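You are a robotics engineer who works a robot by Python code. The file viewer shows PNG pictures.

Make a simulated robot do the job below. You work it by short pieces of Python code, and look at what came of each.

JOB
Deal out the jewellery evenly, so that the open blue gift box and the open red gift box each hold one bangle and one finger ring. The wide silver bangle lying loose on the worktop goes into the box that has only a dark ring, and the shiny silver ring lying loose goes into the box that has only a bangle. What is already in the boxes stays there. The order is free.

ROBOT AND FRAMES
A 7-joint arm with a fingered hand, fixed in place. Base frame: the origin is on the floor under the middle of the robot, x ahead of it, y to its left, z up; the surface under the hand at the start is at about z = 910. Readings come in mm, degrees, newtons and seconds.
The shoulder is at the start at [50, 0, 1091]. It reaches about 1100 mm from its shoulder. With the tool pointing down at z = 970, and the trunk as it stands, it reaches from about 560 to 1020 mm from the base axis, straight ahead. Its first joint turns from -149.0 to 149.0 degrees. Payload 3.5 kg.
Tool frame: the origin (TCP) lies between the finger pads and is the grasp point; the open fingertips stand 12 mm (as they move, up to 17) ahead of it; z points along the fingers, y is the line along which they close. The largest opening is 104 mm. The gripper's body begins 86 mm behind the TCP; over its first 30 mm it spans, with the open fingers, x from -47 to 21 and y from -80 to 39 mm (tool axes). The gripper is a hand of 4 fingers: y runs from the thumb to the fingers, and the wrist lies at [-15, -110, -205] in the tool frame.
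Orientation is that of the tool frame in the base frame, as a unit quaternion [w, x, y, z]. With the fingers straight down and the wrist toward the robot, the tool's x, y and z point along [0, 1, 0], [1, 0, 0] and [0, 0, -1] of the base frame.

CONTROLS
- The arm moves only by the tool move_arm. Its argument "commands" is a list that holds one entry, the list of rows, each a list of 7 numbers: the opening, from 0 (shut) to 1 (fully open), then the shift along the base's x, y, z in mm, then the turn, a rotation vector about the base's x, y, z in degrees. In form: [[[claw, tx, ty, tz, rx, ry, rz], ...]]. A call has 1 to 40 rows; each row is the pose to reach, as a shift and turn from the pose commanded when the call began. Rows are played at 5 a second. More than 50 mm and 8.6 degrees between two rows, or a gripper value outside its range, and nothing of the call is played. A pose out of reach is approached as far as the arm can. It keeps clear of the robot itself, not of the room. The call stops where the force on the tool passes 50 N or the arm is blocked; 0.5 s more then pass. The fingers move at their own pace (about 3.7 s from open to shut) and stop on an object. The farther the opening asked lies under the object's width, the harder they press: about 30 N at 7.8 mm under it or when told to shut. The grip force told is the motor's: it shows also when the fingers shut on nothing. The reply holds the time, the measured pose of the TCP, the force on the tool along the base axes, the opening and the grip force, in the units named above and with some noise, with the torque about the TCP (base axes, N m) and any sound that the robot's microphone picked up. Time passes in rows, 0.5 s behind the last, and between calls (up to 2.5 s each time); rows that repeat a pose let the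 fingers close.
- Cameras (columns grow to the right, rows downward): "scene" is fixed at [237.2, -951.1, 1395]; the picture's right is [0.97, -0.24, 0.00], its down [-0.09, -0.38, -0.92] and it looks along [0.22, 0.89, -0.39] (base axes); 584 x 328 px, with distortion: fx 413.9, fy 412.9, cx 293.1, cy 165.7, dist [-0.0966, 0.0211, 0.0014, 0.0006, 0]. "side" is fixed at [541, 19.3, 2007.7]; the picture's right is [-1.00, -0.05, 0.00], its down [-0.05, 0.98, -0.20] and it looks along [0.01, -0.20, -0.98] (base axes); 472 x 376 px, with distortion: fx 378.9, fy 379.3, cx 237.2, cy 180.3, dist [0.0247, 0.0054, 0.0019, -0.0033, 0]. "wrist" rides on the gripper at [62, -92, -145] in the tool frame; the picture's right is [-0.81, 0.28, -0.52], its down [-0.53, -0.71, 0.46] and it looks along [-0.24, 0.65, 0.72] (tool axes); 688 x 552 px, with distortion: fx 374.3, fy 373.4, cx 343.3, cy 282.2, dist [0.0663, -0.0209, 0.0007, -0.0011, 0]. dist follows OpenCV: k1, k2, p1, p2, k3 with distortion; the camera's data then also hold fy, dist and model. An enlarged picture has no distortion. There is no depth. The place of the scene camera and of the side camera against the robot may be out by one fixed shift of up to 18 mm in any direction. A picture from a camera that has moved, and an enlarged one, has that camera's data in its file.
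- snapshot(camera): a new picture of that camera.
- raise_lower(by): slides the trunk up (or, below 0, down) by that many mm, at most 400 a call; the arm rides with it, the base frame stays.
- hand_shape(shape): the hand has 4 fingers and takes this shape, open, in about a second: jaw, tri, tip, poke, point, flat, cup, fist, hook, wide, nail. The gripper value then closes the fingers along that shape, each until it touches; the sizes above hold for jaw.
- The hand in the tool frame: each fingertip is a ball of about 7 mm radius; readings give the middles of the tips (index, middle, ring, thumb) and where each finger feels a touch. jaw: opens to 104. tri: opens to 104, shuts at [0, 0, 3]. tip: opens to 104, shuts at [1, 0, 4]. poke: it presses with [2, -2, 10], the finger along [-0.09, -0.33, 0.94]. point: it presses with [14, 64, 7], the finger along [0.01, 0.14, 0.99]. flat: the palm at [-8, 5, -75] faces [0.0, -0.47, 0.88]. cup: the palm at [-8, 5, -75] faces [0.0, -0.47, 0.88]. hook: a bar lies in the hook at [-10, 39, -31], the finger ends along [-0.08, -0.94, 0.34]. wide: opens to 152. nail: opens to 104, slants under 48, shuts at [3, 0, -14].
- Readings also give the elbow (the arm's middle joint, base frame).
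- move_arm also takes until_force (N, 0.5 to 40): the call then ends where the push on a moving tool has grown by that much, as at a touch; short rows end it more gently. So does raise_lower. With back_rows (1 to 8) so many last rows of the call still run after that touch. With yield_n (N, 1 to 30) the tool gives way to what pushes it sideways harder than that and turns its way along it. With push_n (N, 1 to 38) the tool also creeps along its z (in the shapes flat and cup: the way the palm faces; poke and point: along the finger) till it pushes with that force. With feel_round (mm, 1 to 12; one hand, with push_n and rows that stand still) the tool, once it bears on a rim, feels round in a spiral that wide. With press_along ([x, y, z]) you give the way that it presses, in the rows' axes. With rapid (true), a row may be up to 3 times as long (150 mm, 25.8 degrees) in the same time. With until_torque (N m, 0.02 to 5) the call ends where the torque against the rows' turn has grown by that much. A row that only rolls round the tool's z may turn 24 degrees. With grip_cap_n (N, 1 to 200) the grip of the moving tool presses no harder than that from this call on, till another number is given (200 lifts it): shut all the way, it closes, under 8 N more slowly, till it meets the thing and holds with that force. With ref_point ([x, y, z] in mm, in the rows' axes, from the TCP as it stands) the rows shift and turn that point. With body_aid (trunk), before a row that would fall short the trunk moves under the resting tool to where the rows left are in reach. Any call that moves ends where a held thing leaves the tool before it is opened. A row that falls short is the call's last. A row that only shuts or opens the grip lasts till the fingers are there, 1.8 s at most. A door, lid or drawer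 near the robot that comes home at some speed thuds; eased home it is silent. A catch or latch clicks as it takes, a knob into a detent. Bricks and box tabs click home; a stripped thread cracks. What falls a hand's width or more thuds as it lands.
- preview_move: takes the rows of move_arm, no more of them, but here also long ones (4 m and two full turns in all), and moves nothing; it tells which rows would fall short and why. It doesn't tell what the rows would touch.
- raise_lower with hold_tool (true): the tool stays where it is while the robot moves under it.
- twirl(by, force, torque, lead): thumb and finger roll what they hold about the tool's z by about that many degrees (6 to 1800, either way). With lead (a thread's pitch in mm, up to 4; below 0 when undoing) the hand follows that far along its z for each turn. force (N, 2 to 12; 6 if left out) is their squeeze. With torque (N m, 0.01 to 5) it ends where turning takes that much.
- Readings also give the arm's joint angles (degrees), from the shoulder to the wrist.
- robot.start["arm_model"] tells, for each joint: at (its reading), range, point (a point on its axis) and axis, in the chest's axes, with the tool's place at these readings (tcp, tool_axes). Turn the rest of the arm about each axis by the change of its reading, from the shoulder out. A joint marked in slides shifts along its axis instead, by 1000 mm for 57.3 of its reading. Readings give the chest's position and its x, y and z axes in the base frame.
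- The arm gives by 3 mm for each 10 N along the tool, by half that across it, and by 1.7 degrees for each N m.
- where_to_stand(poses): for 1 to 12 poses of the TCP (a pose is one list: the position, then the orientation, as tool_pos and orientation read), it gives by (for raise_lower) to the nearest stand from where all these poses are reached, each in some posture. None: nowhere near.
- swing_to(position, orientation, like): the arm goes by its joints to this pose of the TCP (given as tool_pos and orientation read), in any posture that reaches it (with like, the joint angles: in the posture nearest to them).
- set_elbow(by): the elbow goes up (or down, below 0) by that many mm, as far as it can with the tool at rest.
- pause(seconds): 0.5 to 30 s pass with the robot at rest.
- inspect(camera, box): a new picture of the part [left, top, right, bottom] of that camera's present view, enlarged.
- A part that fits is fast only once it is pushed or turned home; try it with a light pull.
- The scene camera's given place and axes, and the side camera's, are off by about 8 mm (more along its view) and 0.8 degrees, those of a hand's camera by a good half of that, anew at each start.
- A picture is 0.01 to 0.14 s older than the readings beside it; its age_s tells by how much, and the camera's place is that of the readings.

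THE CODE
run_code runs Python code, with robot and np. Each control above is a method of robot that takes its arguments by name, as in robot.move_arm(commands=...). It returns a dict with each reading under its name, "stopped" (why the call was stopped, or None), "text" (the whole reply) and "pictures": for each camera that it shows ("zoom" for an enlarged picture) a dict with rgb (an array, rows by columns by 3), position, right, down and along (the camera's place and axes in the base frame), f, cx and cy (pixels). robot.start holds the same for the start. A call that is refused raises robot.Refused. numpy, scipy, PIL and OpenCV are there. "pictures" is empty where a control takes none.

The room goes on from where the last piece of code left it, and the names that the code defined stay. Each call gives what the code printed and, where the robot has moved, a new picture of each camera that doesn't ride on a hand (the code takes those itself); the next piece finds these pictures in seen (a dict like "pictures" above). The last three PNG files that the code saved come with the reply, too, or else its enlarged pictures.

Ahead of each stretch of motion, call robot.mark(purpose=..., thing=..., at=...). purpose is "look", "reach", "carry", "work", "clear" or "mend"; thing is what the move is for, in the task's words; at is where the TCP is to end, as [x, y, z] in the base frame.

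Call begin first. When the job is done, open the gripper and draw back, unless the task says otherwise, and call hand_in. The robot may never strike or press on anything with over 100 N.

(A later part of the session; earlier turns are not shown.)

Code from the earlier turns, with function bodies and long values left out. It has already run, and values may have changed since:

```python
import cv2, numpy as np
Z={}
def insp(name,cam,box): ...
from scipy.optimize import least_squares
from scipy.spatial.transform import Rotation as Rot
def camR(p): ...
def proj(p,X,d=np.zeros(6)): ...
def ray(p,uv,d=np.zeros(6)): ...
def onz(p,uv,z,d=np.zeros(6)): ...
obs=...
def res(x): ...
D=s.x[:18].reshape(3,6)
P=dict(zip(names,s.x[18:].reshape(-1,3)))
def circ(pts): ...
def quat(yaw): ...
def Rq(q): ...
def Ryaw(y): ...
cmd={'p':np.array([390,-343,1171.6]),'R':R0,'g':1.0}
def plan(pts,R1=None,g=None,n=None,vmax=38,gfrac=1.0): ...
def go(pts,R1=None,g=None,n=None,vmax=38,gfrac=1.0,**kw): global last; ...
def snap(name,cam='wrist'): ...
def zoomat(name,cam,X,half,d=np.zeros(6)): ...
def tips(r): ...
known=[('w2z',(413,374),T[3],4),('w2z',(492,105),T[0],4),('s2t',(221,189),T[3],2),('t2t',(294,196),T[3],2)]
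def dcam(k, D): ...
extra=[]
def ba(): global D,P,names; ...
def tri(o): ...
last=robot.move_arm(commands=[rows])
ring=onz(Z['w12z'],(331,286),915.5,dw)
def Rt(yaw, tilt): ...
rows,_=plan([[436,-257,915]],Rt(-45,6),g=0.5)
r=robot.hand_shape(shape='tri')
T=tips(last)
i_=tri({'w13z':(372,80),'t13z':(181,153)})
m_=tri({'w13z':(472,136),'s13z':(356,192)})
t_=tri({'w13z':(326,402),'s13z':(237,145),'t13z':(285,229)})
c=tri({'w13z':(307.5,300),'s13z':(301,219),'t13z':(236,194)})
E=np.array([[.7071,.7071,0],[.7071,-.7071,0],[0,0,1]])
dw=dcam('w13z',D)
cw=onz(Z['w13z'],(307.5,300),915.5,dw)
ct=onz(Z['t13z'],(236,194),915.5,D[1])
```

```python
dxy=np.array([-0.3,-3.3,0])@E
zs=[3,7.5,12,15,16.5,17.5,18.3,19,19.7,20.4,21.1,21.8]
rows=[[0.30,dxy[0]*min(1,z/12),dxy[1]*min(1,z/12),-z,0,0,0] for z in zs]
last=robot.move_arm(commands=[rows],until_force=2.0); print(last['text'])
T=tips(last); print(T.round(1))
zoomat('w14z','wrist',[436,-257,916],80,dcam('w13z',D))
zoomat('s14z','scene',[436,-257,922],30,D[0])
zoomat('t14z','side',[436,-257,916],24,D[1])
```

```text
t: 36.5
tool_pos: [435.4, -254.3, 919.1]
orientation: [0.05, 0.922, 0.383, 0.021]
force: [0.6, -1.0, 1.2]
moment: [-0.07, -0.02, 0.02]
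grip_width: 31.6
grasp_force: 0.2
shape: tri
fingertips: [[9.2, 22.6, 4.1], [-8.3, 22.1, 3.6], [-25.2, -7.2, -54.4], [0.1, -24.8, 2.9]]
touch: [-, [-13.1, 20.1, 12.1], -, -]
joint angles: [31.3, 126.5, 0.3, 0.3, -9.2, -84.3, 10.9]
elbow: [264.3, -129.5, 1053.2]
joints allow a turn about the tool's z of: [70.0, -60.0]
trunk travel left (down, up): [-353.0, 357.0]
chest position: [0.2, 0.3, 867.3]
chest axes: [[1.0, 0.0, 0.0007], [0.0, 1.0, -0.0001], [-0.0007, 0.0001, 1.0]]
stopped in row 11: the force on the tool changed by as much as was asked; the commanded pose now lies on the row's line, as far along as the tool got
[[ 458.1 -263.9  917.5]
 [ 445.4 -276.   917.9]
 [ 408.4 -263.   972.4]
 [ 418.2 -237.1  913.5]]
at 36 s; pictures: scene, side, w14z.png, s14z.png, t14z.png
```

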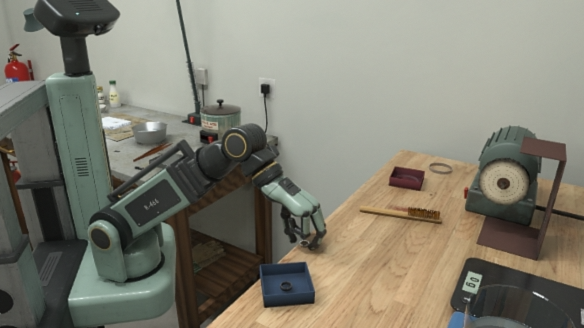

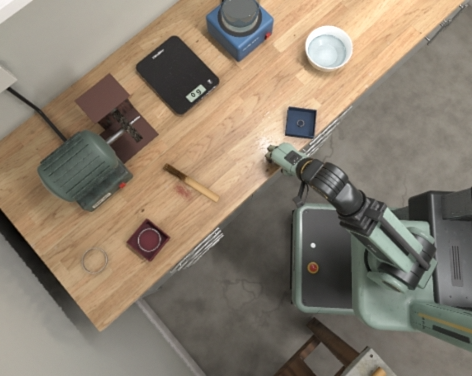

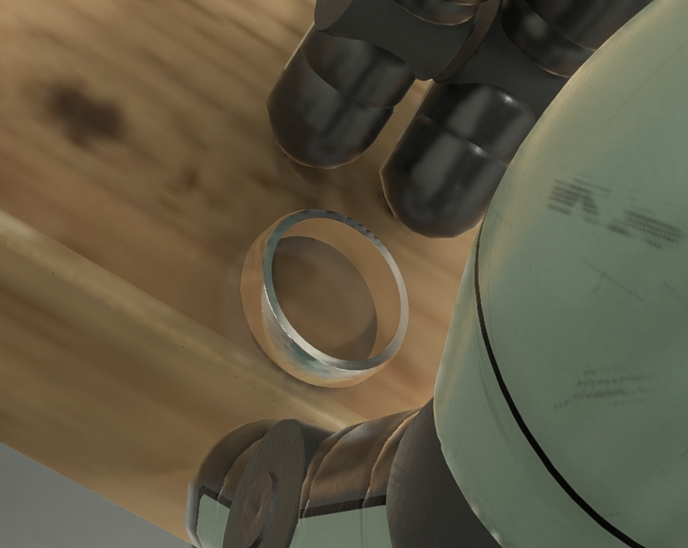

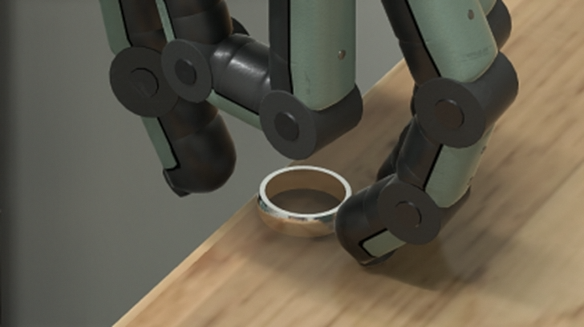

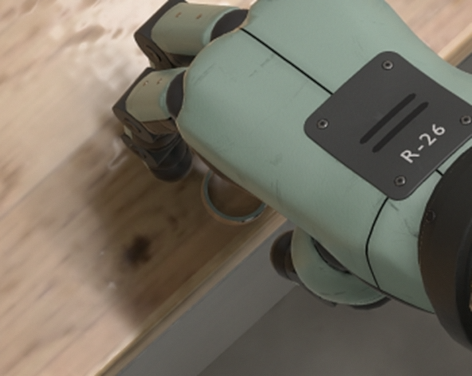

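```python
dw=dcam('w14z',D)
cw=onz(Z['w14z'],(336,290),915.0,dw)
print((np.array([onz(Z['w14z'],uv,z,dw) for uv,z in zip([(323,113),(441,179),(266,497)],T[[0,1,3],2])])-cw)@E.T)
ct=onz(Z['t14z'],(234,192),915.0,D[1])
print((np.array([onz(Z['t14z'],uv,z,D[1]) for uv,z in zip([(170,160),(296,256)],T[[0,3],2])])-ct)@E.T)
for uv,z in [((0,209),909.6),((340,412),909.6),((0,248),906.5),((260,404),906.5)]: print((onz(Z['w14z'],uv,z,dw)-cw)@E.T)
```

```text
[[  9.1314062   20.02635477   2.47598873]
 [ -8.38009786  20.79135836   2.91146628]
 [  0.64809924 -26.33641504  -1.46915598]]
[[  7.9102531   19.87447472   2.47598873]
 [ -0.38333567 -26.66592259  -1.46915598]]
[38.04069056 -9.48409593 -5.4       ]
[ -6.98854819 -10.30276854  -5.4       ]
[ 35.64674939 -11.64587092  -8.5       ]
[  1.40907478 -12.54301668  -8.5       ]
at 36 s; pictures: none, as the robot has not moved
```

```python
last=robot.move_arm(commands=[[[0.0,0,0,0,0,0,0]]*2],grip_cap_n=3); print(last['text'])
T=tips(last); print(T.round(1))
zoomat('w15z','wrist',[436,-257,916],70,dcam('w13z',D))
zoomat('s15z','scene',[436,-257,922],30,D[0])
zoomat('t15z','side',[436,-257,916],24,D[1])
```

```text
t: 37.9
tool_pos: [435.6, -253.8, 920.3]
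orientation: [0.049, 0.922, 0.383, 0.02]
force: [0.7, 0.6, 3.9]
mean force: [0.73, -0.86, 3.22]
moment: [-0.09, -0.08, -0.01]
grip_width: 12.7
grasp_force: 2.9
shape: tri
fingertips: [[8.4, 13.6, 5.3], [-8.3, 13.6, 3.7], [-24.6, -6.9, -58.2], [-0.3, -14.1, 2.8]]
touch: [[7.8, 11.9, 9.5], [-8.8, 10.8, 9.3], -, [0.7, -9.0, 5.4]]
joint angles: [31.4, 126.7, 0.3, 0.3, -9.1, -84.3, 10.9]
elbow: [261.2, -127.3, 1050.5]
joints allow a turn about the tool's z of: [70.0, -60.0]
trunk travel left (down, up): [-353.0, 357.0]
chest position: [0.1, 0.4, 867.3]
chest axes: [[1.0, 0.0, 0.0008], [0.0, 1.0, -0.0002], [-0.0008, 0.0002, 1.0]]
[[ 451.5 -257.8  916.5]
 [ 439.6 -269.5  918.1]
 [ 409.  -262.   977.5]
 [ 425.7 -244.3  916. ]]
at 38 s; pictures: scene, side, w15z.png, s15z.png, t15z.png
```

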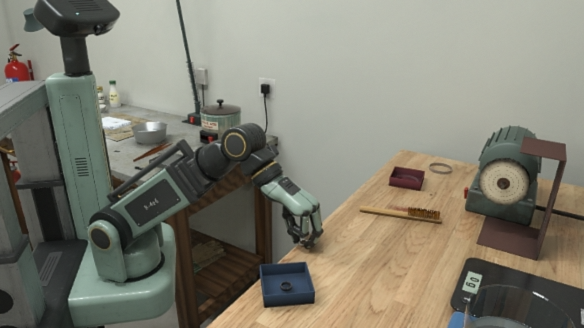

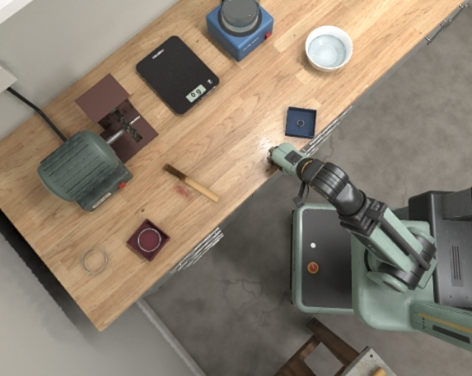

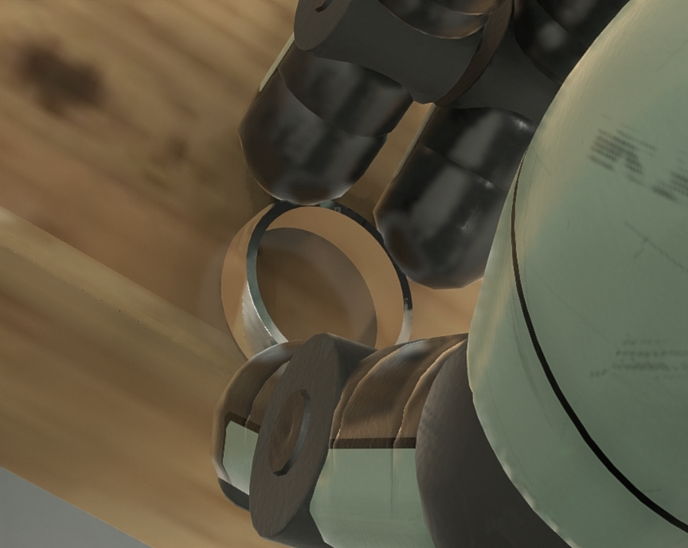

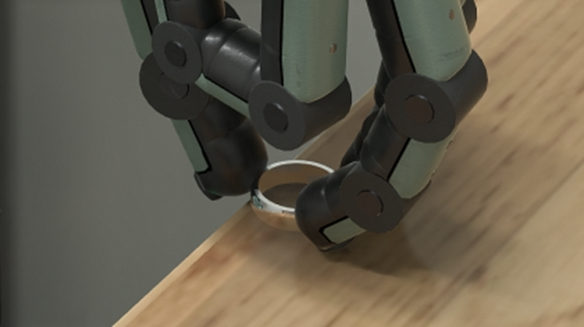

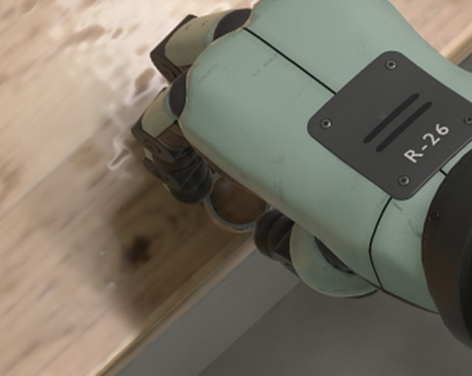

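```python
robot.mark(purpose='carry',thing='shiny silver ring',at=[791,-22,927])
rows=[[0.0,*(np.array([0,a,z])@E),0,0,0] for a,z in [(0,1.2),(0.3,3),(1.5,5.5),(4,8),(8,10),(12,11)]]
last=robot.move_arm(commands=[rows]); print(last['text'])
T=tips(last); print(T.round(1)); mid=np.array(last['tool_pos'])-[0,0,6]
zoomat('w16z','wrist',mid,70,dcam('w13z',D))
zoomat('s16z','scene',mid,30,D[0])
zoomat('t16z','side',mid,24,D[1])
```

```text
t: 39.7
tool_pos: [444.1, -262.0, 929.3]
orientation: [0.048, 0.922, 0.383, 0.021]
force: [0.1, 0.7, 0.3]
moment: [0.02, 0.04, -0.04]
grip_width: 12.5
grasp_force: 3.2
shape: tri
fingertips: [[7.5, 10.8, 4.3], [-8.3, 13.6, 3.7], [-25.1, -5.9, -60.6], [-0.2, -13.8, 3.1]]
touch: [[6.3, 11.0, 10.5], [-4.8, 11.2, 10.9], -, [-0.4, -8.4, 4.8]]
joint angles: [31.8, 126.7, 0.8, 0.8, -8.9, -84.5, 10.5]
elbow: [269.9, -140.7, 1064.1]
joints allow a turn about the tool's z of: [70.0, -60.0]
trunk travel left (down, up): [-353.0, 357.0]
chest position: [0.2, 0.3, 867.3]
chest axes: [[1.0, 0.0, 0.0007], [0.0, 1.0, -0.0001], [-0.0007, 0.0001, 1.0]]
[[ 457.3 -264.6  926.2]
 [ 448.1 -277.7  927. ]
 [ 417.7 -271.3  988.9]
 [ 434.5 -252.7  924.8]]
at 40 s; pictures: scene, side, w16z.png, s16z.png, t16z.png
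```

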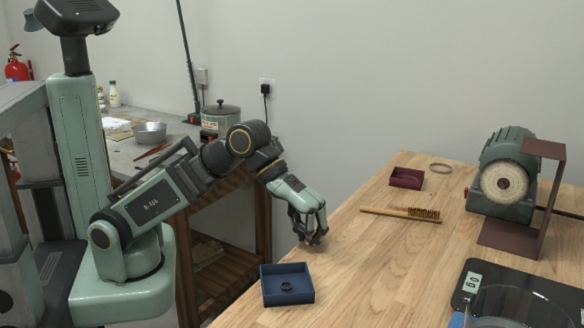

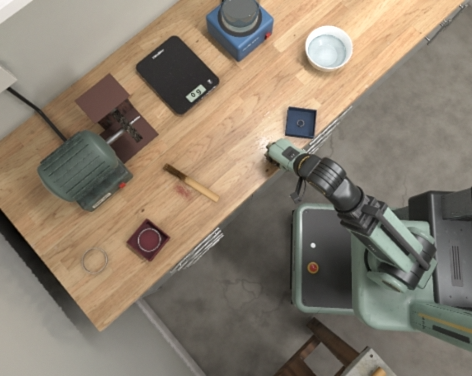

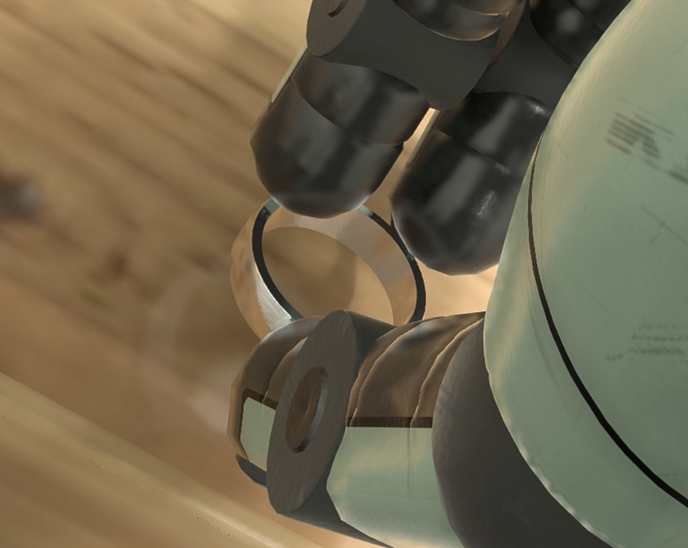

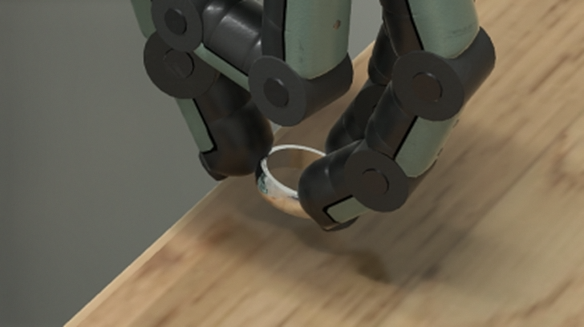

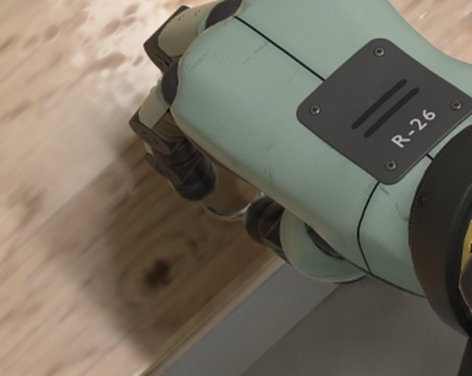

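```python
def ontoolx(k,uv,x,r=None):
    r=r or last; R=Rq(r['orientation']); p=np.array(r['tool_pos'])
    o,v=ray(Z[k],uv,dcam(k,D)); o=R.inv().apply(o-p); v=R.inv().apply(v)
    return (o+v*(x-o[0])/v[0]).round(1)
print('thumb tip',ontoolx('s16z',(238,140),0),'IP',ontoolx('s16z',(177,63),-9),'IP back',ontoolx('s16z',(143,62),-9))
print('mid tip',ontoolx('s16z',(327,196),-8.3),'DIP',ontoolx('s16z',(374,183),-19),'PIP',ontoolx('s16z',(428,82),-24))
for uv in [(217,199),(165,167),(130,178),(90,211),(40,175),(158,135)]:
    print(uv,onz(seen['side'],uv,920,D[1]).round())
red=np.mean([P[k] for k in ('rA','rB','rC','rD')],0); print(red, np.degrees(np.arctan2(*(P['rA']+P['rD']-P['rB']-P['rC'])[[1,0]])))
cmd['p']=np.array(last['tool_pos']); cmd['g']=0.0
way=[[490,-285,948],[640,-185,975],[791,-22,965]]
rows,_=plan(way,Rt(-35.5,6),vmax=42)
print(len(rows),robot.preview_move(commands=[rows])['text'])
insp('s_brush','scene',[350,180,450,240])
```

```text
thumb tip [  0.  -13.9   1.7] IP [ -9.  -21.9 -19.7] IP back [ -9.  -30.6 -18. ]
mid tip [-8.3 12.4  4.4] DIP [-19.   30.3  -8.8] PIP [-24.   47.1 -38.4]
(217, 199) [ 609. -146.  920.]
(165, 167) [ 766. -234.  920.]
(130, 178) [ 864. -197.  920.]
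(90, 211) [967. -97. 920.]
(40, 175) [1122. -196.  920.]
(158, 135) [ 794. -331.  920.]
[791.13610821 -22.58646215 937.00883797] -35.37535067707979
18 every row is in reach
fingertips at the last pose, as now bent (base frame): [[805.0, -22.0, 963.0], [798.0, -38.0, 964.0], [767.0, -35.0, 1025.0], [780.0, -14.0, 962.0]]
s_brush (327, 584, 3) {'position': array([ 237.2, -951.1, 1395. ]), 'right': array([ 0.9712, -0.2383,  0.    ]), 'down': array([-0.0933, -0.3805, -0.9201]), 'along': array([ 0.2192,  0.8936, -0.3918]), 'f': 2211.7, 'cx': -286.4, 'cy': -76.6, 'age_s': 0.059}
at 40 s; pictures: scene, side, s_brush.png
```

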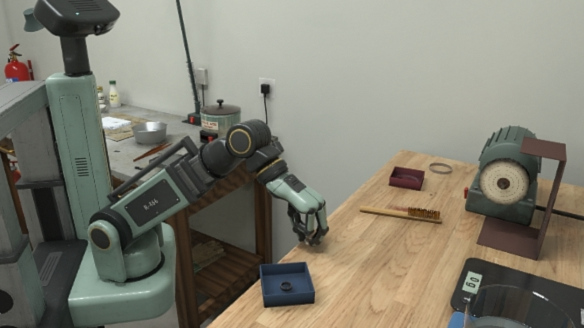

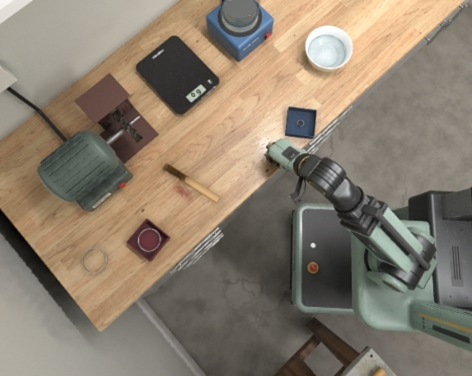

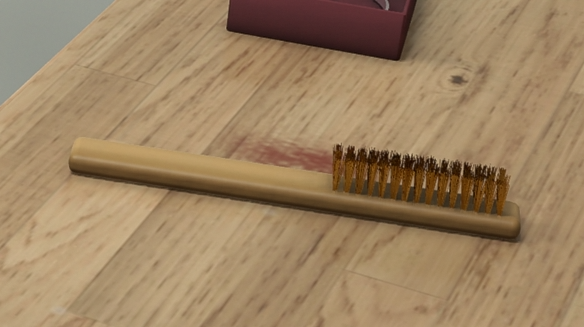

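```python
E2=np.array([Ryaw(-35.4).apply([1,0,0]),Ryaw(-35.4).apply([0,1,0]),[0,0,1]])
tg=np.array([791.1,-22,0])+np.array([0,-3.5,956])@E2
robot.mark(purpose='carry',thing='shiny silver ring',at=[float(tg[0]),float(tg[1]),926])
go([[490,-283,946],[640,-180,968],[745,-65,968],tg],Rt(-35.4,6),vmax=42)
T=tips(last); print(T.round(1)); mid=np.array(last['tool_pos'])-[0,0,20]
zoomat('w17z','wrist',mid,170,dcam('w13z',D))
zoomat('s17z','scene',mid,34,D[0])
zoomat('t17z','side',mid,30,D[1])
```

```text
t: 44.1
tool_pos: [790.6, -18.9, 957.0]
orientation: [0.048, 0.887, 0.458, 0.024]
force: [-1.3, 0.6, 0.3]
moment: [-0.02, 0.01, 0.05]
grip_width: 9.2
grasp_force: 2.9
shape: tri
fingertips: [[9.2, 10.0, 4.2], [-8.9, 13.9, 3.7], [-25.1, -5.9, -60.6], [1.2, -13.7, 3.0]]
touch: [[6.0, 11.1, 10.7], [-5.7, 11.3, 12.3], -, [-0.5, -7.7, 4.4]]
joint angles: [-4.1, 114.3, 8.2, 8.2, -26.3, -79.6, 36.0]
elbow: [584.3, 37.5, 1104.4]
joints allow a turn about the tool's z of: [60.0, -90.0]
trunk travel left (down, up): [-353.0, 357.0]
chest position: [0.6, 0.6, 867.3]
chest axes: [[1.0, 0.0, 0.0002], [0.0, 1.0, -0.0004], [-0.0002, 0.0004, 1.0]]
[[ 804.4  -17.4  953.9]
 [ 797.   -34.4  954.8]
 [ 766.   -32.1 1016.7]
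 [ 780.4  -10.2  952.5]]
at 44 s; pictures: scene, side, w17z.png, s17z.png, t17z.png
```

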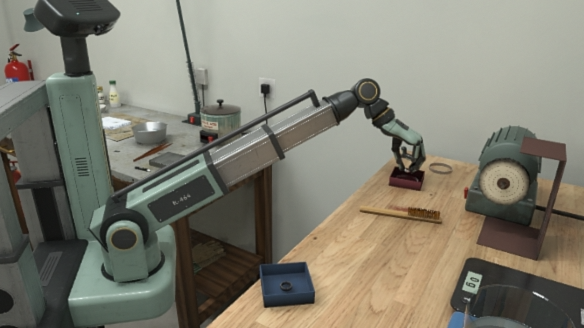

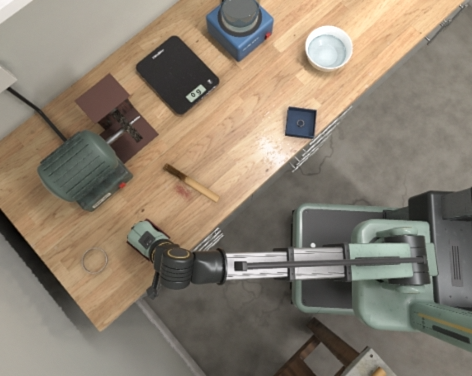

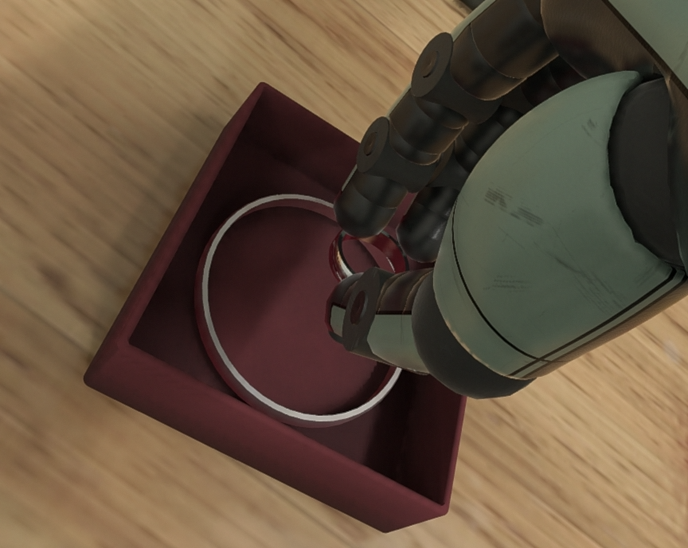

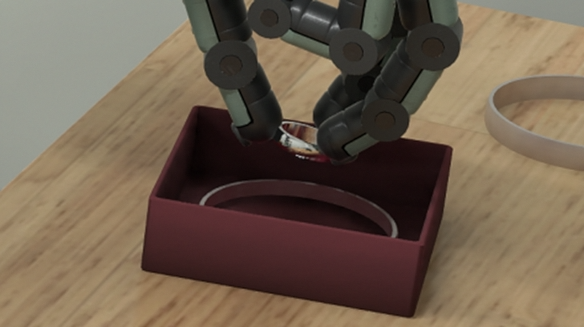

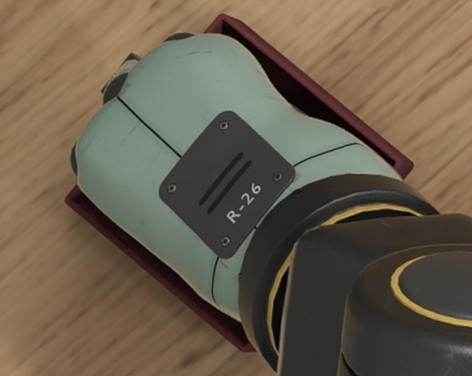

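```python
obs['rD']['w17z']=(262,83); obs['rC']['w17z']=(124,346); obs['rB']['w17z']=(449,510)
known+= [('w17z',(360,212),T[0],3),('w17z',(422,238),T[1],3),('s17z',(259,121),T[3],3),('s17z',(337,140),T[1],3)]
extra.append(lambda PP:(PP['k1'][2]-910)/0.5)
ba()
red=np.mean([P[k] for k in ('rA','rB','rC','rD')],0); print(red,(np.array(last['tool_pos'])-red)@E2.T)
dw=dcam('w17z',D)
for z in (934,936,938):
    q=np.array([onz(Z['w17z'],obs[k]['w17z'],z,dw) for k in ('rD','rC','rB')]); print(z,((q-np.array(last['tool_pos']))@E2.T).round(1).tolist())
print(circ([(onz(Z['w17z'],uv,918,dw)-np.array(last['tool_pos']))@E2.T for uv in [(205,290),(290,197),(320,418),(396,374),(240,377),(232,219)]]))
```

```text
[[ 5.78 -0.81 -1.95 -0.04 -0.89  0.51]
 [ 3.57 -4.93 -1.07  0.12 -0.01 -0.25]
 [ 0.53 -3.1  -3.15  0.44  0.68 -0.08]] 33.409581875753084
ring [ 440.8 -290.6  915.7]
dark [ 371.1 -385.5  921.2]
k1 [ 467.4 -237.5  910.6]
k2 [ 823.  -102.7  910.7]
rA [803.1 -78.5 937.3]
rB [734.3 -29.9 937.1]
rC [783.4  37.7 935.8]
rD [852.1 -10.7 936.3]
b1 [ 409.6 -431.1  937.1]
b2 [ 324.6 -424.2  937.5]
b3 [ 332.7 -340.   936.8]
b4 [ 417.1 -347.5  936.6]
w2z [1.8 8.3]
w2z [-0.6  4.6]
s2t [-1.4  0.8]
t2t [ 2.  -2.2]
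w17z [-0.5 -6.8]
w17z [  0.9 -10.3]
s17z [-1.3 -2.4]
s17z [ 4.4 -2.7]
[793.22052101 -20.37512781 936.64400705] [-0.3156008  -2.99057329 20.35599295]
934 [[41.9, 46.8, -23.0], [41.6, -38.1, -23.0], [-43.9, -37.8, -23.0]]
936 [[42.2, 44.9, -21.0], [41.9, -39.0, -21.0], [-42.5, -38.6, -21.0]]
938 [[42.4, 43.0, -19.0], [42.2, -39.8, -19.0], [-41.2, -39.5, -19.0]]
(array([-0.3,  3.6]), np.float64(62.2), array([ 0.1, -0.2, -0. ,  0.1, -0.1,  0.2]))
at 44 s; pictures: none, as the robot has not moved
```

```python
dxy=np.array([0.3,-0.7,0])@E2
zs=[3,8,13,18,22.5,26,28,29.2,30.2,31,31.8,32.6,33.4,34.2]
rows=[[0.0,dxy[0]*min(1,z/12),dxy[1]*min(1,z/12),-z,0,0,0] for z in zs]
last=robot.move_arm(commands=[rows],until_force=2.0); print(last['text'])
T=tips(last); print(T.round(1)); mid=np.array(last['tool_pos'])
zoomat('w18z','wrist',mid,150,dcam('w13z',D))
zoomat('s18z','scene',mid,30,D[0])
```

```text
t: 47.0
tool_pos: [787.0, -17.3, 929.0]
orientation: [0.048, 0.887, 0.458, 0.024]
force: [0.5, -0.2, 1.1]
moment: [-0.01, 0.0, -0.01]
grip_width: 9.3
grasp_force: 3.2
shape: tri
fingertips: [[8.6, 9.7, 4.1], [-8.9, 13.9, 3.7], [-25.1, -5.9, -60.6], [0.2, -14.5, 2.8]]
touch: [[7.2, 8.5, 10.7], [-5.6, 11.5, 10.9], -, [-0.6, -8.5, 5.9]]
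joint angles: [-4.2, 112.1, 7.8, 7.8, -26.5, -77.7, 37.1]
elbow: [580.9, 42.5, 1085.4]
joints allow a turn about the tool's z of: [70.0, -100.0]
trunk travel left (down, up): [-353.0, 357.0]
chest position: [0.5, 0.6, 867.3]
chest axes: [[1.0, 0.0, 0.0003], [0.0, 1.0, -0.0004], [-0.0003, 0.0004, 1.0]]
stopped in row 12: the force on the tool changed by as much as was asked; the commanded pose now lies on the row's line, as far along as the tool got
[[800.2 -16.1 926. ]
 [793.4 -32.8 926.8]
 [762.4 -30.5 988.7]
 [775.6  -9.  924.7]]
at 47 s; pictures: scene, side, w18z.png, s18z.png
```

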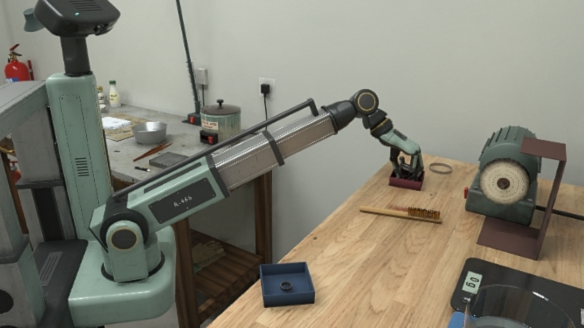

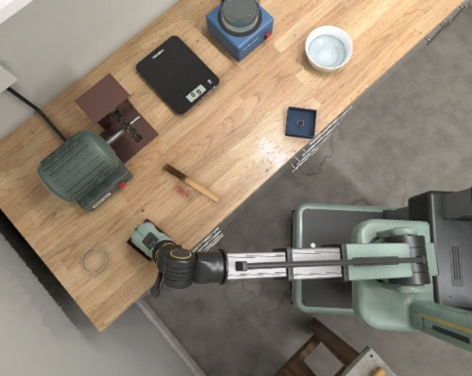

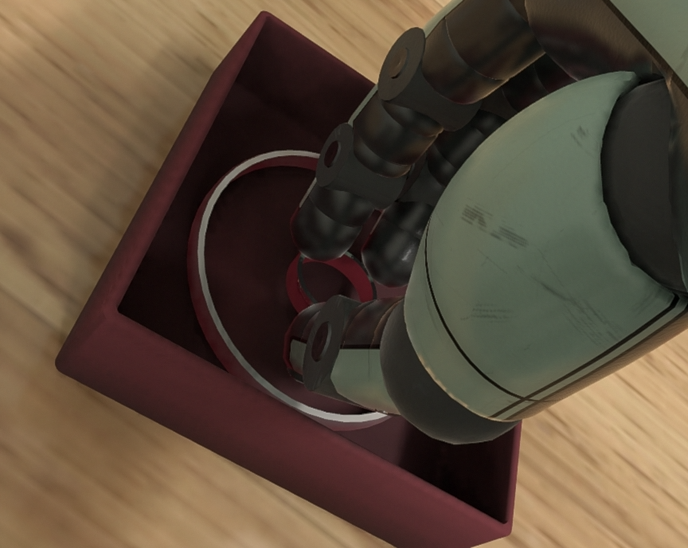

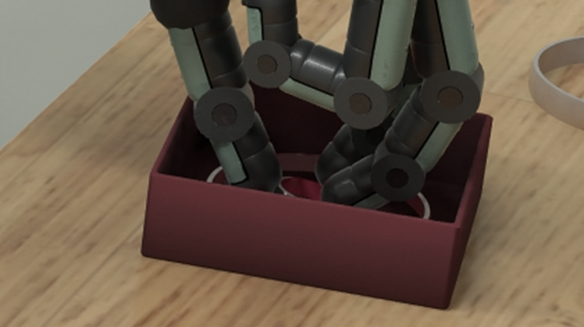

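```python
robot.mark(purpose='clear',thing='shiny silver ring',at=[790,-19,962])
rows=[[g,*(np.array([0,a,z])@E2),0,0,0] for g,a,z in [(0.15,0.8,0),(0.2,1.8,0.3),(0.2,2.5,1.5),(0.2,3,6),(0.2,3,14),(0.21,3,25),(0.24,3,34)]]
p_=np.array(last['tool_pos'])
last=robot.move_arm(commands=[rows]); print(last['text'])
cmd['p']=p_+np.array(rows[-1][1:4]); cmd['g']=0.24
zoomat('w19z','wrist',[793,-20,925],130,dcam('w13z',D))
zoomat('s19z','scene',[850,0,930],50,D[0])
bang=onz(Z['t_bang'],(229.5,183),919,D[1]); print(bang)
```

```text
t: 49.9
tool_pos: [788.8, -21.8, 961.8]
orientation: [0.047, 0.887, 0.459, 0.024]
force: [-0.2, -0.4, 0.7]
moment: [-0.02, 0.03, -0.04]
grip_width: 24.9
grasp_force: 0.0
shape: tri
fingertips: [[8.4, 18.8, 4.3], [-9.3, 19.3, 4.6], [-25.3, -7.2, -55.9], [-0.3, -20.2, 2.8]]
joint angles: [-4.0, 114.7, 8.2, 8.2, -26.2, -79.9, 35.7]
elbow: [583.2, 37.9, 1112.8]
joints allow a turn about the tool's z of: [60.0, -90.0]
trunk travel left (down, up): [-353.0, 357.0]
chest position: [0.6, 0.6, 867.3]
chest axes: [[1.0, 0.0, 0.0002], [0.0, 1.0, -0.0004], [-0.0002, 0.0004, 1.0]]
[941.51998451  41.72939885 919.        ]
at 50 s; pictures: scene, side, w19z.png, s19z.png
```

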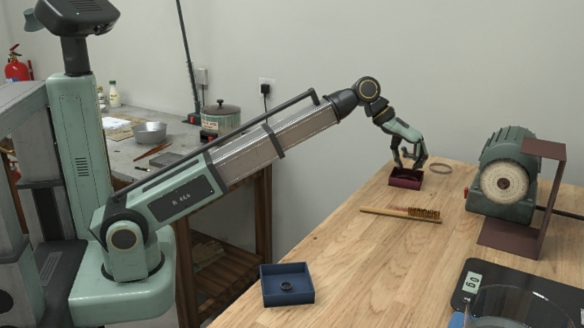

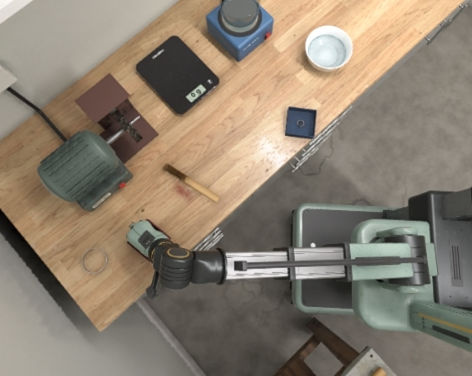

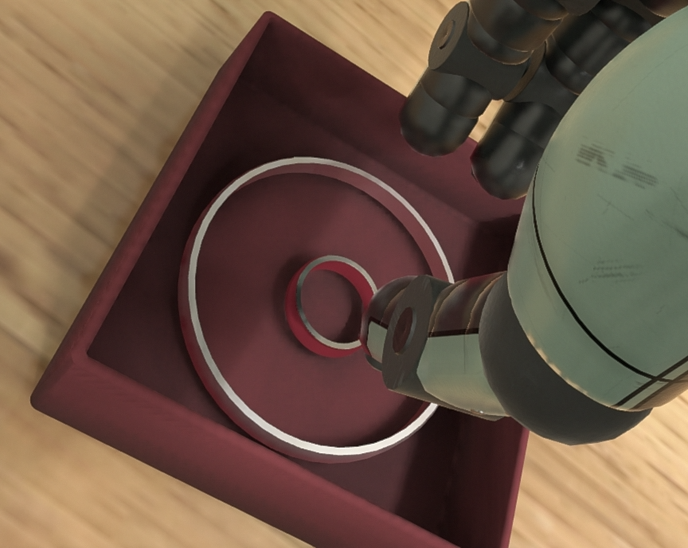

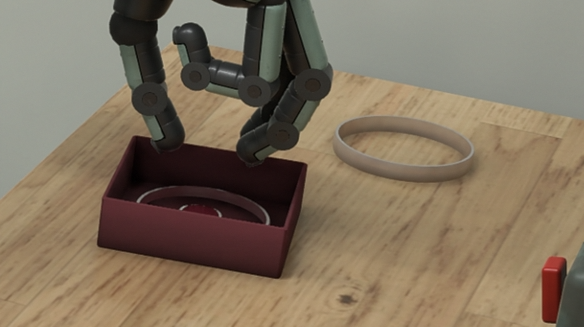

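```python
robot.mark(purpose='reach',thing='wide silver bangle',at=[941.5,41.7,921])
r=robot.hand_shape(shape='tip'); print(r['force'],r['grip_width']); cmd['g']=0.95
way=[[870,12,969],[941.5,41.7,944]]
rows,_=plan(way,Rt(-35.4,0),g=0.8,vmax=42); print(len(rows),robot.preview_move(commands=[rows])['text'])
go(way,Rt(-35.4,0),g=0.8,vmax=36,grip_cap_n=10)
T=tips(last); print(T.round(1))
zoomat('w20z','wrist',[941.5,41.7,925],150,dcam('w19z',D))
zoomat('s20z','scene',[941.5,41.7,940],36,D[0])
zoomat('t20z','side',[941.5,41.7,925],34,D[1])
for k in ('w20z','s20z'): print(k,proj(Z[k],np.r_[T[[0,3]],[bang]],dcam(k,D)).round(0).tolist())
```

```text
[-0.5, 0.7, 1.3] 93.4
7 every row is in reach
fingertips at the last pose, as now bent (base frame): [[987.0, 8.0, 939.0], [933.0, 35.0, 986.0], [922.0, 23.0, 999.0], [894.0, 74.0, 941.0]]
t: 52.9
tool_pos: [943.9, 39.4, 944.3]
orientation: [0.0, 0.889, 0.457, 0.001]
force: [0.3, 0.0, 0.7]
moment: [0.02, 0.03, 0.01]
grip_width: 79.2
grasp_force: 0.1
shape: tip
fingertips: [[0.4, 47.7, 4.4], [-9.7, -2.8, -46.7], [-24.5, -7.1, -55.3], [-0.3, -49.1, 2.7]]
joint angles: [-6.5, 109.4, 12.8, 12.8, -24.1, -80.9, 39.8]
elbow: [752.9, 77.0, 1117.9]
joints allow a turn about the tool's z of: [10.0, -70.0]
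trunk travel left (down, up): [-353.0, 357.0]
chest position: [0.5, 1.0, 866.5]
chest axes: [[1.0, 0.0, 0.0], [0.0, 1.0, -0.0005], [0.0, 0.0005, 1.0]]
[[982.9  12.  939.9]
 [935.9  33.1 991. ]
 [923.8  23.6 999.5]
 [903.8  67.7 941.6]]
w20z [[437.0, 86.0], [309.0, 483.0], [331.0, 288.0]]
s20z [[438.0, 192.0], [168.0, 148.0], [285.0, 221.0]]
at 53 s; pictures: scene, side, w20z.png, s20z.png, t20z.png
```

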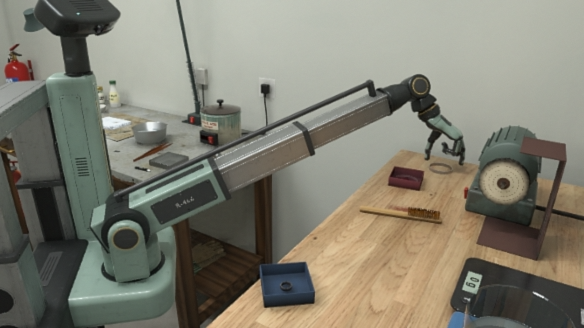

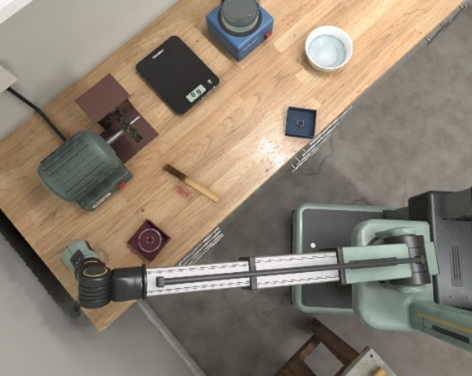

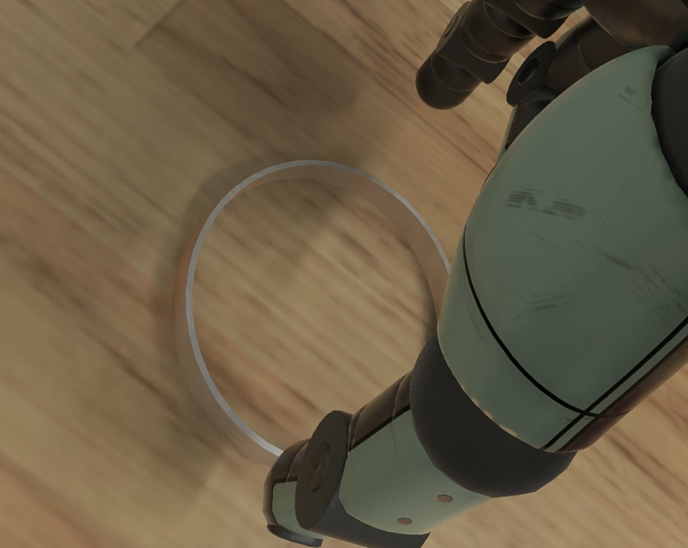

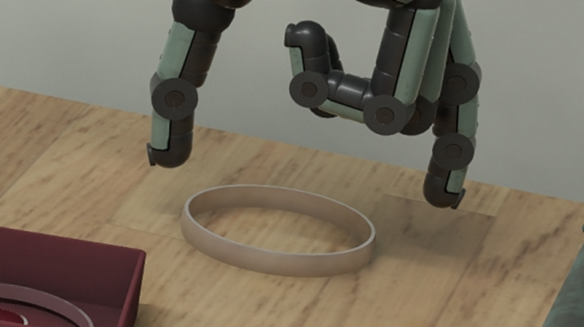

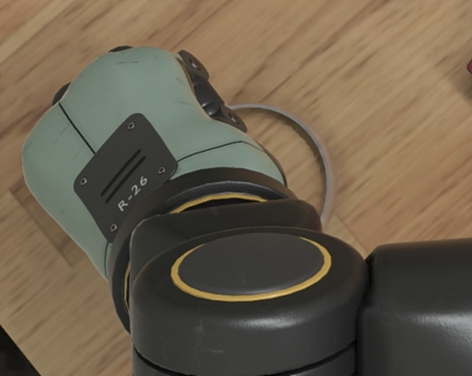

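```python
def fitring(views,c0,r0=33.8,fit_tilt=False):
    def res(x):
        r=[]
        for k,uvs in views.items():
            for uv in uvs:
                o,v=ray(Z[k],uv,dcam(k,D)); v=v/np.linalg.norm(v)
                th=np.linspace(0,2*np.pi,1440); cs,sn=np.cos(th),np.sin(th)
                Q=x[:3]+x[3]*np.c_[cs,sn,(x[4]*cs+x[5]*sn)]-o
                r.append(np.linalg.norm(np.cross(Q,v),axis=1).min()/0.3)
        return np.r_[r,(x[3]-r0)/0.3,x[4:]*(1 if fit_tilt else 1e3)]
    s=least_squares(res,np.r_[c0,r0,0,0],diff_step=None,x_scale=[1,1,1,1,.02,.02]); return s.x,s.cost
x,cst=fitring({'w20z':[(189.5,305),(310,163),(245,182),(205,228),(215,393),(270,448),(400,196),(445,258)],'s20z':[(185,209),(373,232),(247,185),(310,254),(222,240),(335,203)]},bang)
print(x.round(2),cst)
i_=tri({'w20z':(440,84),'s20z':(441,190)}); t_=tri({'w20z':(311,487),'s20z':(171,149)})
print(i_,t_)
print((np.array([i_,t_])-x[:3])@E2.T, (T[[0,3]]-x[:3])@E2.T)
```

```text
[938.16  41.93 919.93  34.02  -0.    -0.  ] 10.178409544725668
[983.40604653  11.18844352 940.7264805 ] [903.81303015  66.98050087 941.33989004]
[[  1.15482733  54.69241109  20.80038351]
 [  0.52574822 -42.50535729  21.41379305]] [[  1.51686478  53.85259758  20.01825757]
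 [  1.13183076 -42.95070297  21.62845993]]
at 53 s; pictures: none, as the robot has not moved
```

```python
bang=x[:3].copy()
dxy=np.array([938.7,41.5,0])-cmd['p']*[1,1,0]
zs=[3,7.5,12,16,18.5,19.8,20.8,21.6,22.4,23.2,24,24.8,25.6]
rows=[[0.8,dxy[0]*min(1,z/10),dxy[1]*min(1,z/10),-z,0,0,0] for z in zs]
last=robot.move_arm(commands=[rows],until_force=2.0); print(last['text'])
T=tips(last); print(T.round(1))
zoomat('w21z','wrist',bang,150,dcam('w20z',D))
zoomat('s21z','scene',bang+[0,0,8],32,D[0])
print((T[[0,3]]-bang)@E2.T)
```

```text
t: 55.8
tool_pos: [940.4, 39.3, 920.1]
orientation: [0.0, 0.889, 0.457, 0.002]
force: [0.7, -0.4, 1.0]
moment: [0.02, 0.03, -0.05]
grip_width: 84.8
grasp_force: 0.1
shape: tip
fingertips: [[0.4, 48.9, 4.1], [-9.7, -2.8, -46.7], [-24.5, -7.1, -55.3], [-0.4, -49.8, 3.7]]
touch: [-, -, -, [0.2, -49.3, 11.6]]
joint angles: [-6.6, 108.0, 12.5, 12.5, -24.2, -79.6, 40.4]
elbow: [745.0, 79.9, 1093.0]
joints allow a turn about the tool's z of: [20.0, -80.0]
trunk travel left (down, up): [-353.0, 357.0]
chest position: [0.5, 1.0, 866.5]
chest axes: [[1.0, 0.0, 0.0], [0.0, 1.0, -0.0005], [0.0, 0.0005, 1.0]]
stopped in row 12: the force on the tool changed by as much as was asked; the commanded pose now lies on the row's line, as far along as the tool got
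[[980.4  11.2 916.1]
 [932.3  33.  966.8]
 [920.2  23.4 975.3]
 [899.7  68.  916.3]]
[[ -0.5894446   52.26100693  -3.8351775 ]
 [ -1.06639336 -46.44165572  -3.6186006 ]]
at 56 s; pictures: scene, side, w21z.png, s21z.png
```

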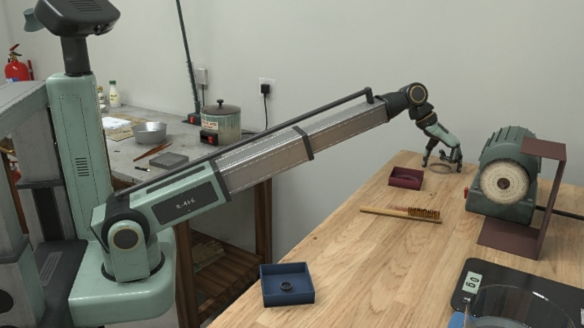

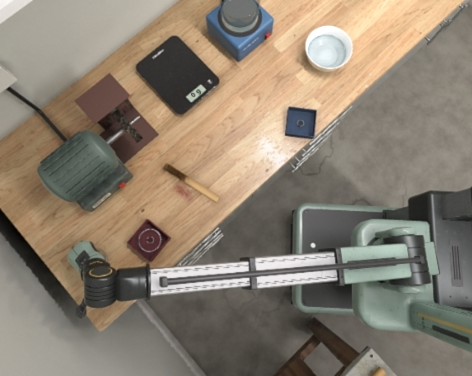

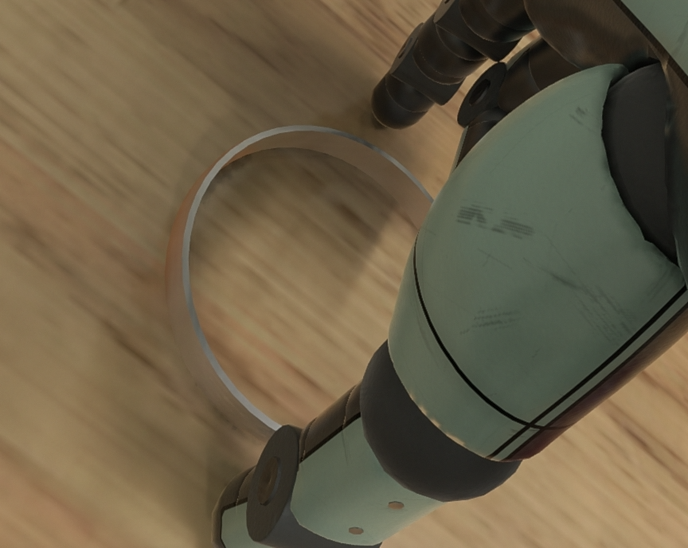

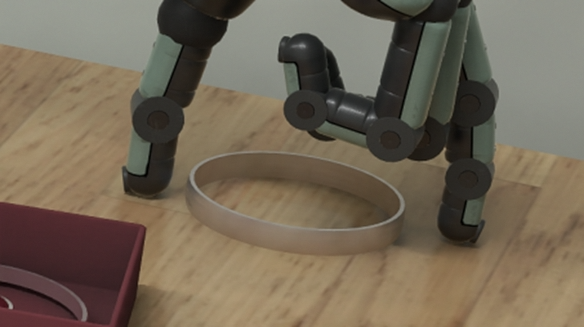

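```python
x,cst=fitring({'w21z':[(186,260),(300,128.5),(235,149),(200,197),(207,357),(265,420),(375,148),(425,194)],'s21z':[(189,180),(403,204),(258,152),(335,229),(230,213),(360,172)]},bang)
print(x.round(2),cst)
i_=tri({'w21z':(396,104),'s21z':(458,226)}); t_=tri({'w21z':(259,514),'s21z':(149,177)})
print(i_,t_)
print((np.array([i_,t_])-x[:3])@E2.T, (T[[0,3]]-x[:3])@E2.T)
```

```text
[938.97  42.59 919.61  34.04  -0.    -0.  ] 8.467756770871656
[980.80465649  11.07855918 916.58846634] [899.98584488  69.12716126 916.70407095]
[[ -1.45538744  52.35425721  -3.02636611]
 [ -0.95517432 -47.14986482  -2.9107615 ]] [[ -1.60315332  51.97966445  -3.52391295]
 [ -2.08010208 -46.7229982   -3.30733606]]
at 56 s; pictures: none, as the robot has not moved
```

```python
d=np.array([1.2,-2.3,0.3])@E2
rows=[[0.77,*(d*0.7),0,0,0],[0.73,*d,0,0,0],[0.0,*d,0,0,0]]
last=robot.move_arm(commands=[rows],grip_cap_n=6); print(last['text'])
T=tips(last); print(T.round(1))
zoomat('w22z','wrist',bang,160,dcam('w20z',D))
zoomat('s22z','scene',bang+[0,0,8],32,D[0])
```

```text
t: 57.3
tool_pos: [938.5, 40.1, 922.0]
orientation: [0.002, 0.889, 0.458, 0.002]
force: [-0.3, -0.8, 2.9]
moment: [-0.06, -0.04, -0.01]
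grip_width: 71.3
grasp_force: 6.2
shape: tip
fingertips: [[0.6, 38.8, 5.2], [-8.5, -2.6, -58.0], [-24.8, -6.8, -65.5], [0.0, -41.2, 3.3]]
touch: [[1.8, 37.3, 7.5], -, -, [1.5, -38.9, 5.6]]
joint angles: [-6.7, 108.1, 12.5, 12.5, -24.3, -79.6, 40.5]
elbow: [743.9, 79.5, 1094.4]
joints allow a turn about the tool's z of: [20.0, -80.0]
trunk travel left (down, up): [-353.0, 357.0]
chest position: [0.3, 1.0, 866.5]
chest axes: [[1.0, 0.0, 0.0003], [0.0, 1.0, -0.0004], [-0.0003, 0.0004, 1.0]]
[[970.5  18.1 917. ]
 [931.1  34.8 980. ]
 [918.2  24.  987.4]
 [905.   64.  918.5]]
at 57 s; pictures: scene, side, w22z.png, s22z.png
```

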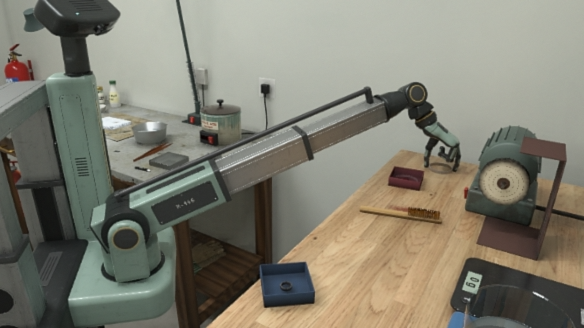

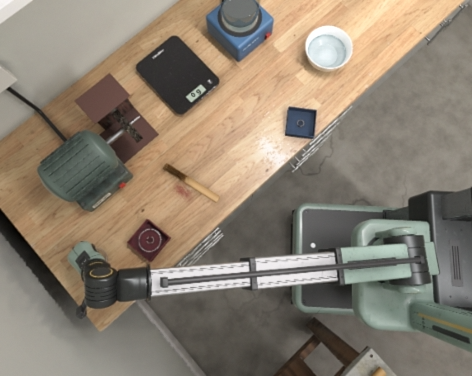

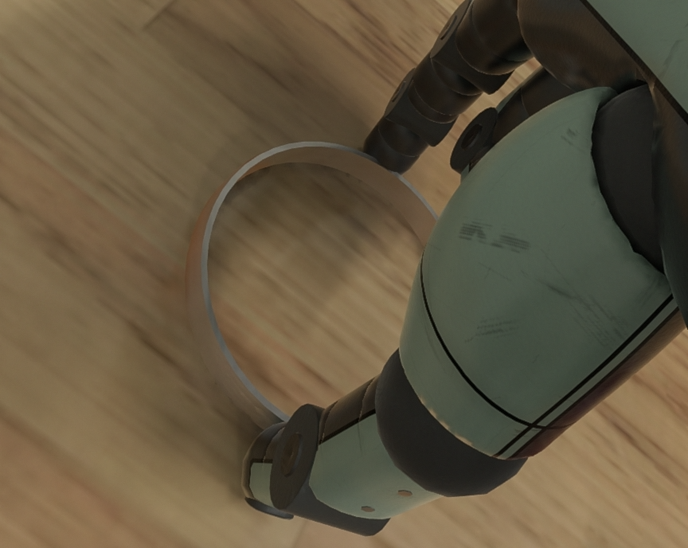

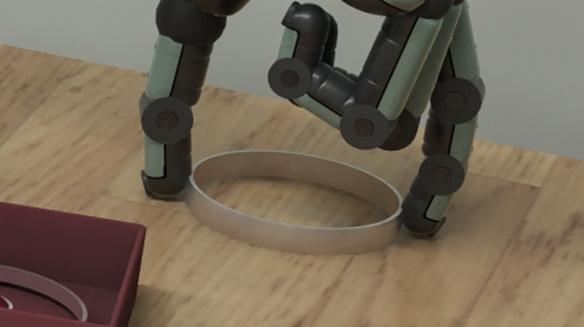

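```python
blue=np.mean([P[k] for k in ('b1','b2','b3','b4')],0)
robot.mark(purpose='carry',thing='wide silver bangle',at=[float(blue[0]),float(blue[1]),926])
p_=np.array(last['tool_pos'])
rows=[[0.0,0,0,z,0,0,0] for z in (2,6,12,18,22)]
last=robot.move_arm(commands=[rows]); print(last['text'])
T=tips(last); print(T.round(1)); mid=(T[0]+T[3])/2
zoomat('w23z','wrist',mid,160,dcam('w20z',D))
zoomat('s23z','scene',mid,32,D[0])
print(blue,np.degrees(np.arctan2(*(P['b1']-P['b3'])[[1,0]])),np.degrees(np.arctan2(*(P['b4']-P['b2'])[[1,0]])))
```

```text
t: 58.9
tool_pos: [938.5, 42.4, 941.7]
orientation: [0.002, 0.889, 0.458, 0.002]
force: [-0.2, 0.0, 0.5]
moment: [0.01, -0.01, 0.02]
grip_width: 70.0
grasp_force: 6.1
shape: tip
fingertips: [[0.0, 37.9, 3.8], [-9.2, -1.7, -59.6], [-26.2, -3.5, -64.8], [-0.5, -42.0, 3.1]]
touch: [[-0.7, 32.7, 3.7], -, -, [-0.2, -36.2, 3.5]]
joint angles: [-6.8, 109.5, 12.7, 12.7, -24.2, -81.0, 40.0]
elbow: [747.3, 83.3, 1116.2]
joints allow a turn about the tool's z of: [20.0, -80.0]
trunk travel left (down, up): [-353.0, 357.0]
chest position: [0.5, 1.1, 866.5]
chest axes: [[1.0, 0.0, 0.0], [0.0, 1.0, -0.0005], [0.0, 0.0005, 1.0]]
[[ 969.4   20.4  938.1]
 [ 931.5   36.  1001.3]
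 [ 920.1   23.2 1006.4]
 [ 904.    66.4  938.4]]
[ 371.02338664 -385.72542554  936.99934844] -49.82195847729525 39.66358819289956
at 59 s; pictures: scene, side, w23z.png, s23z.png
```

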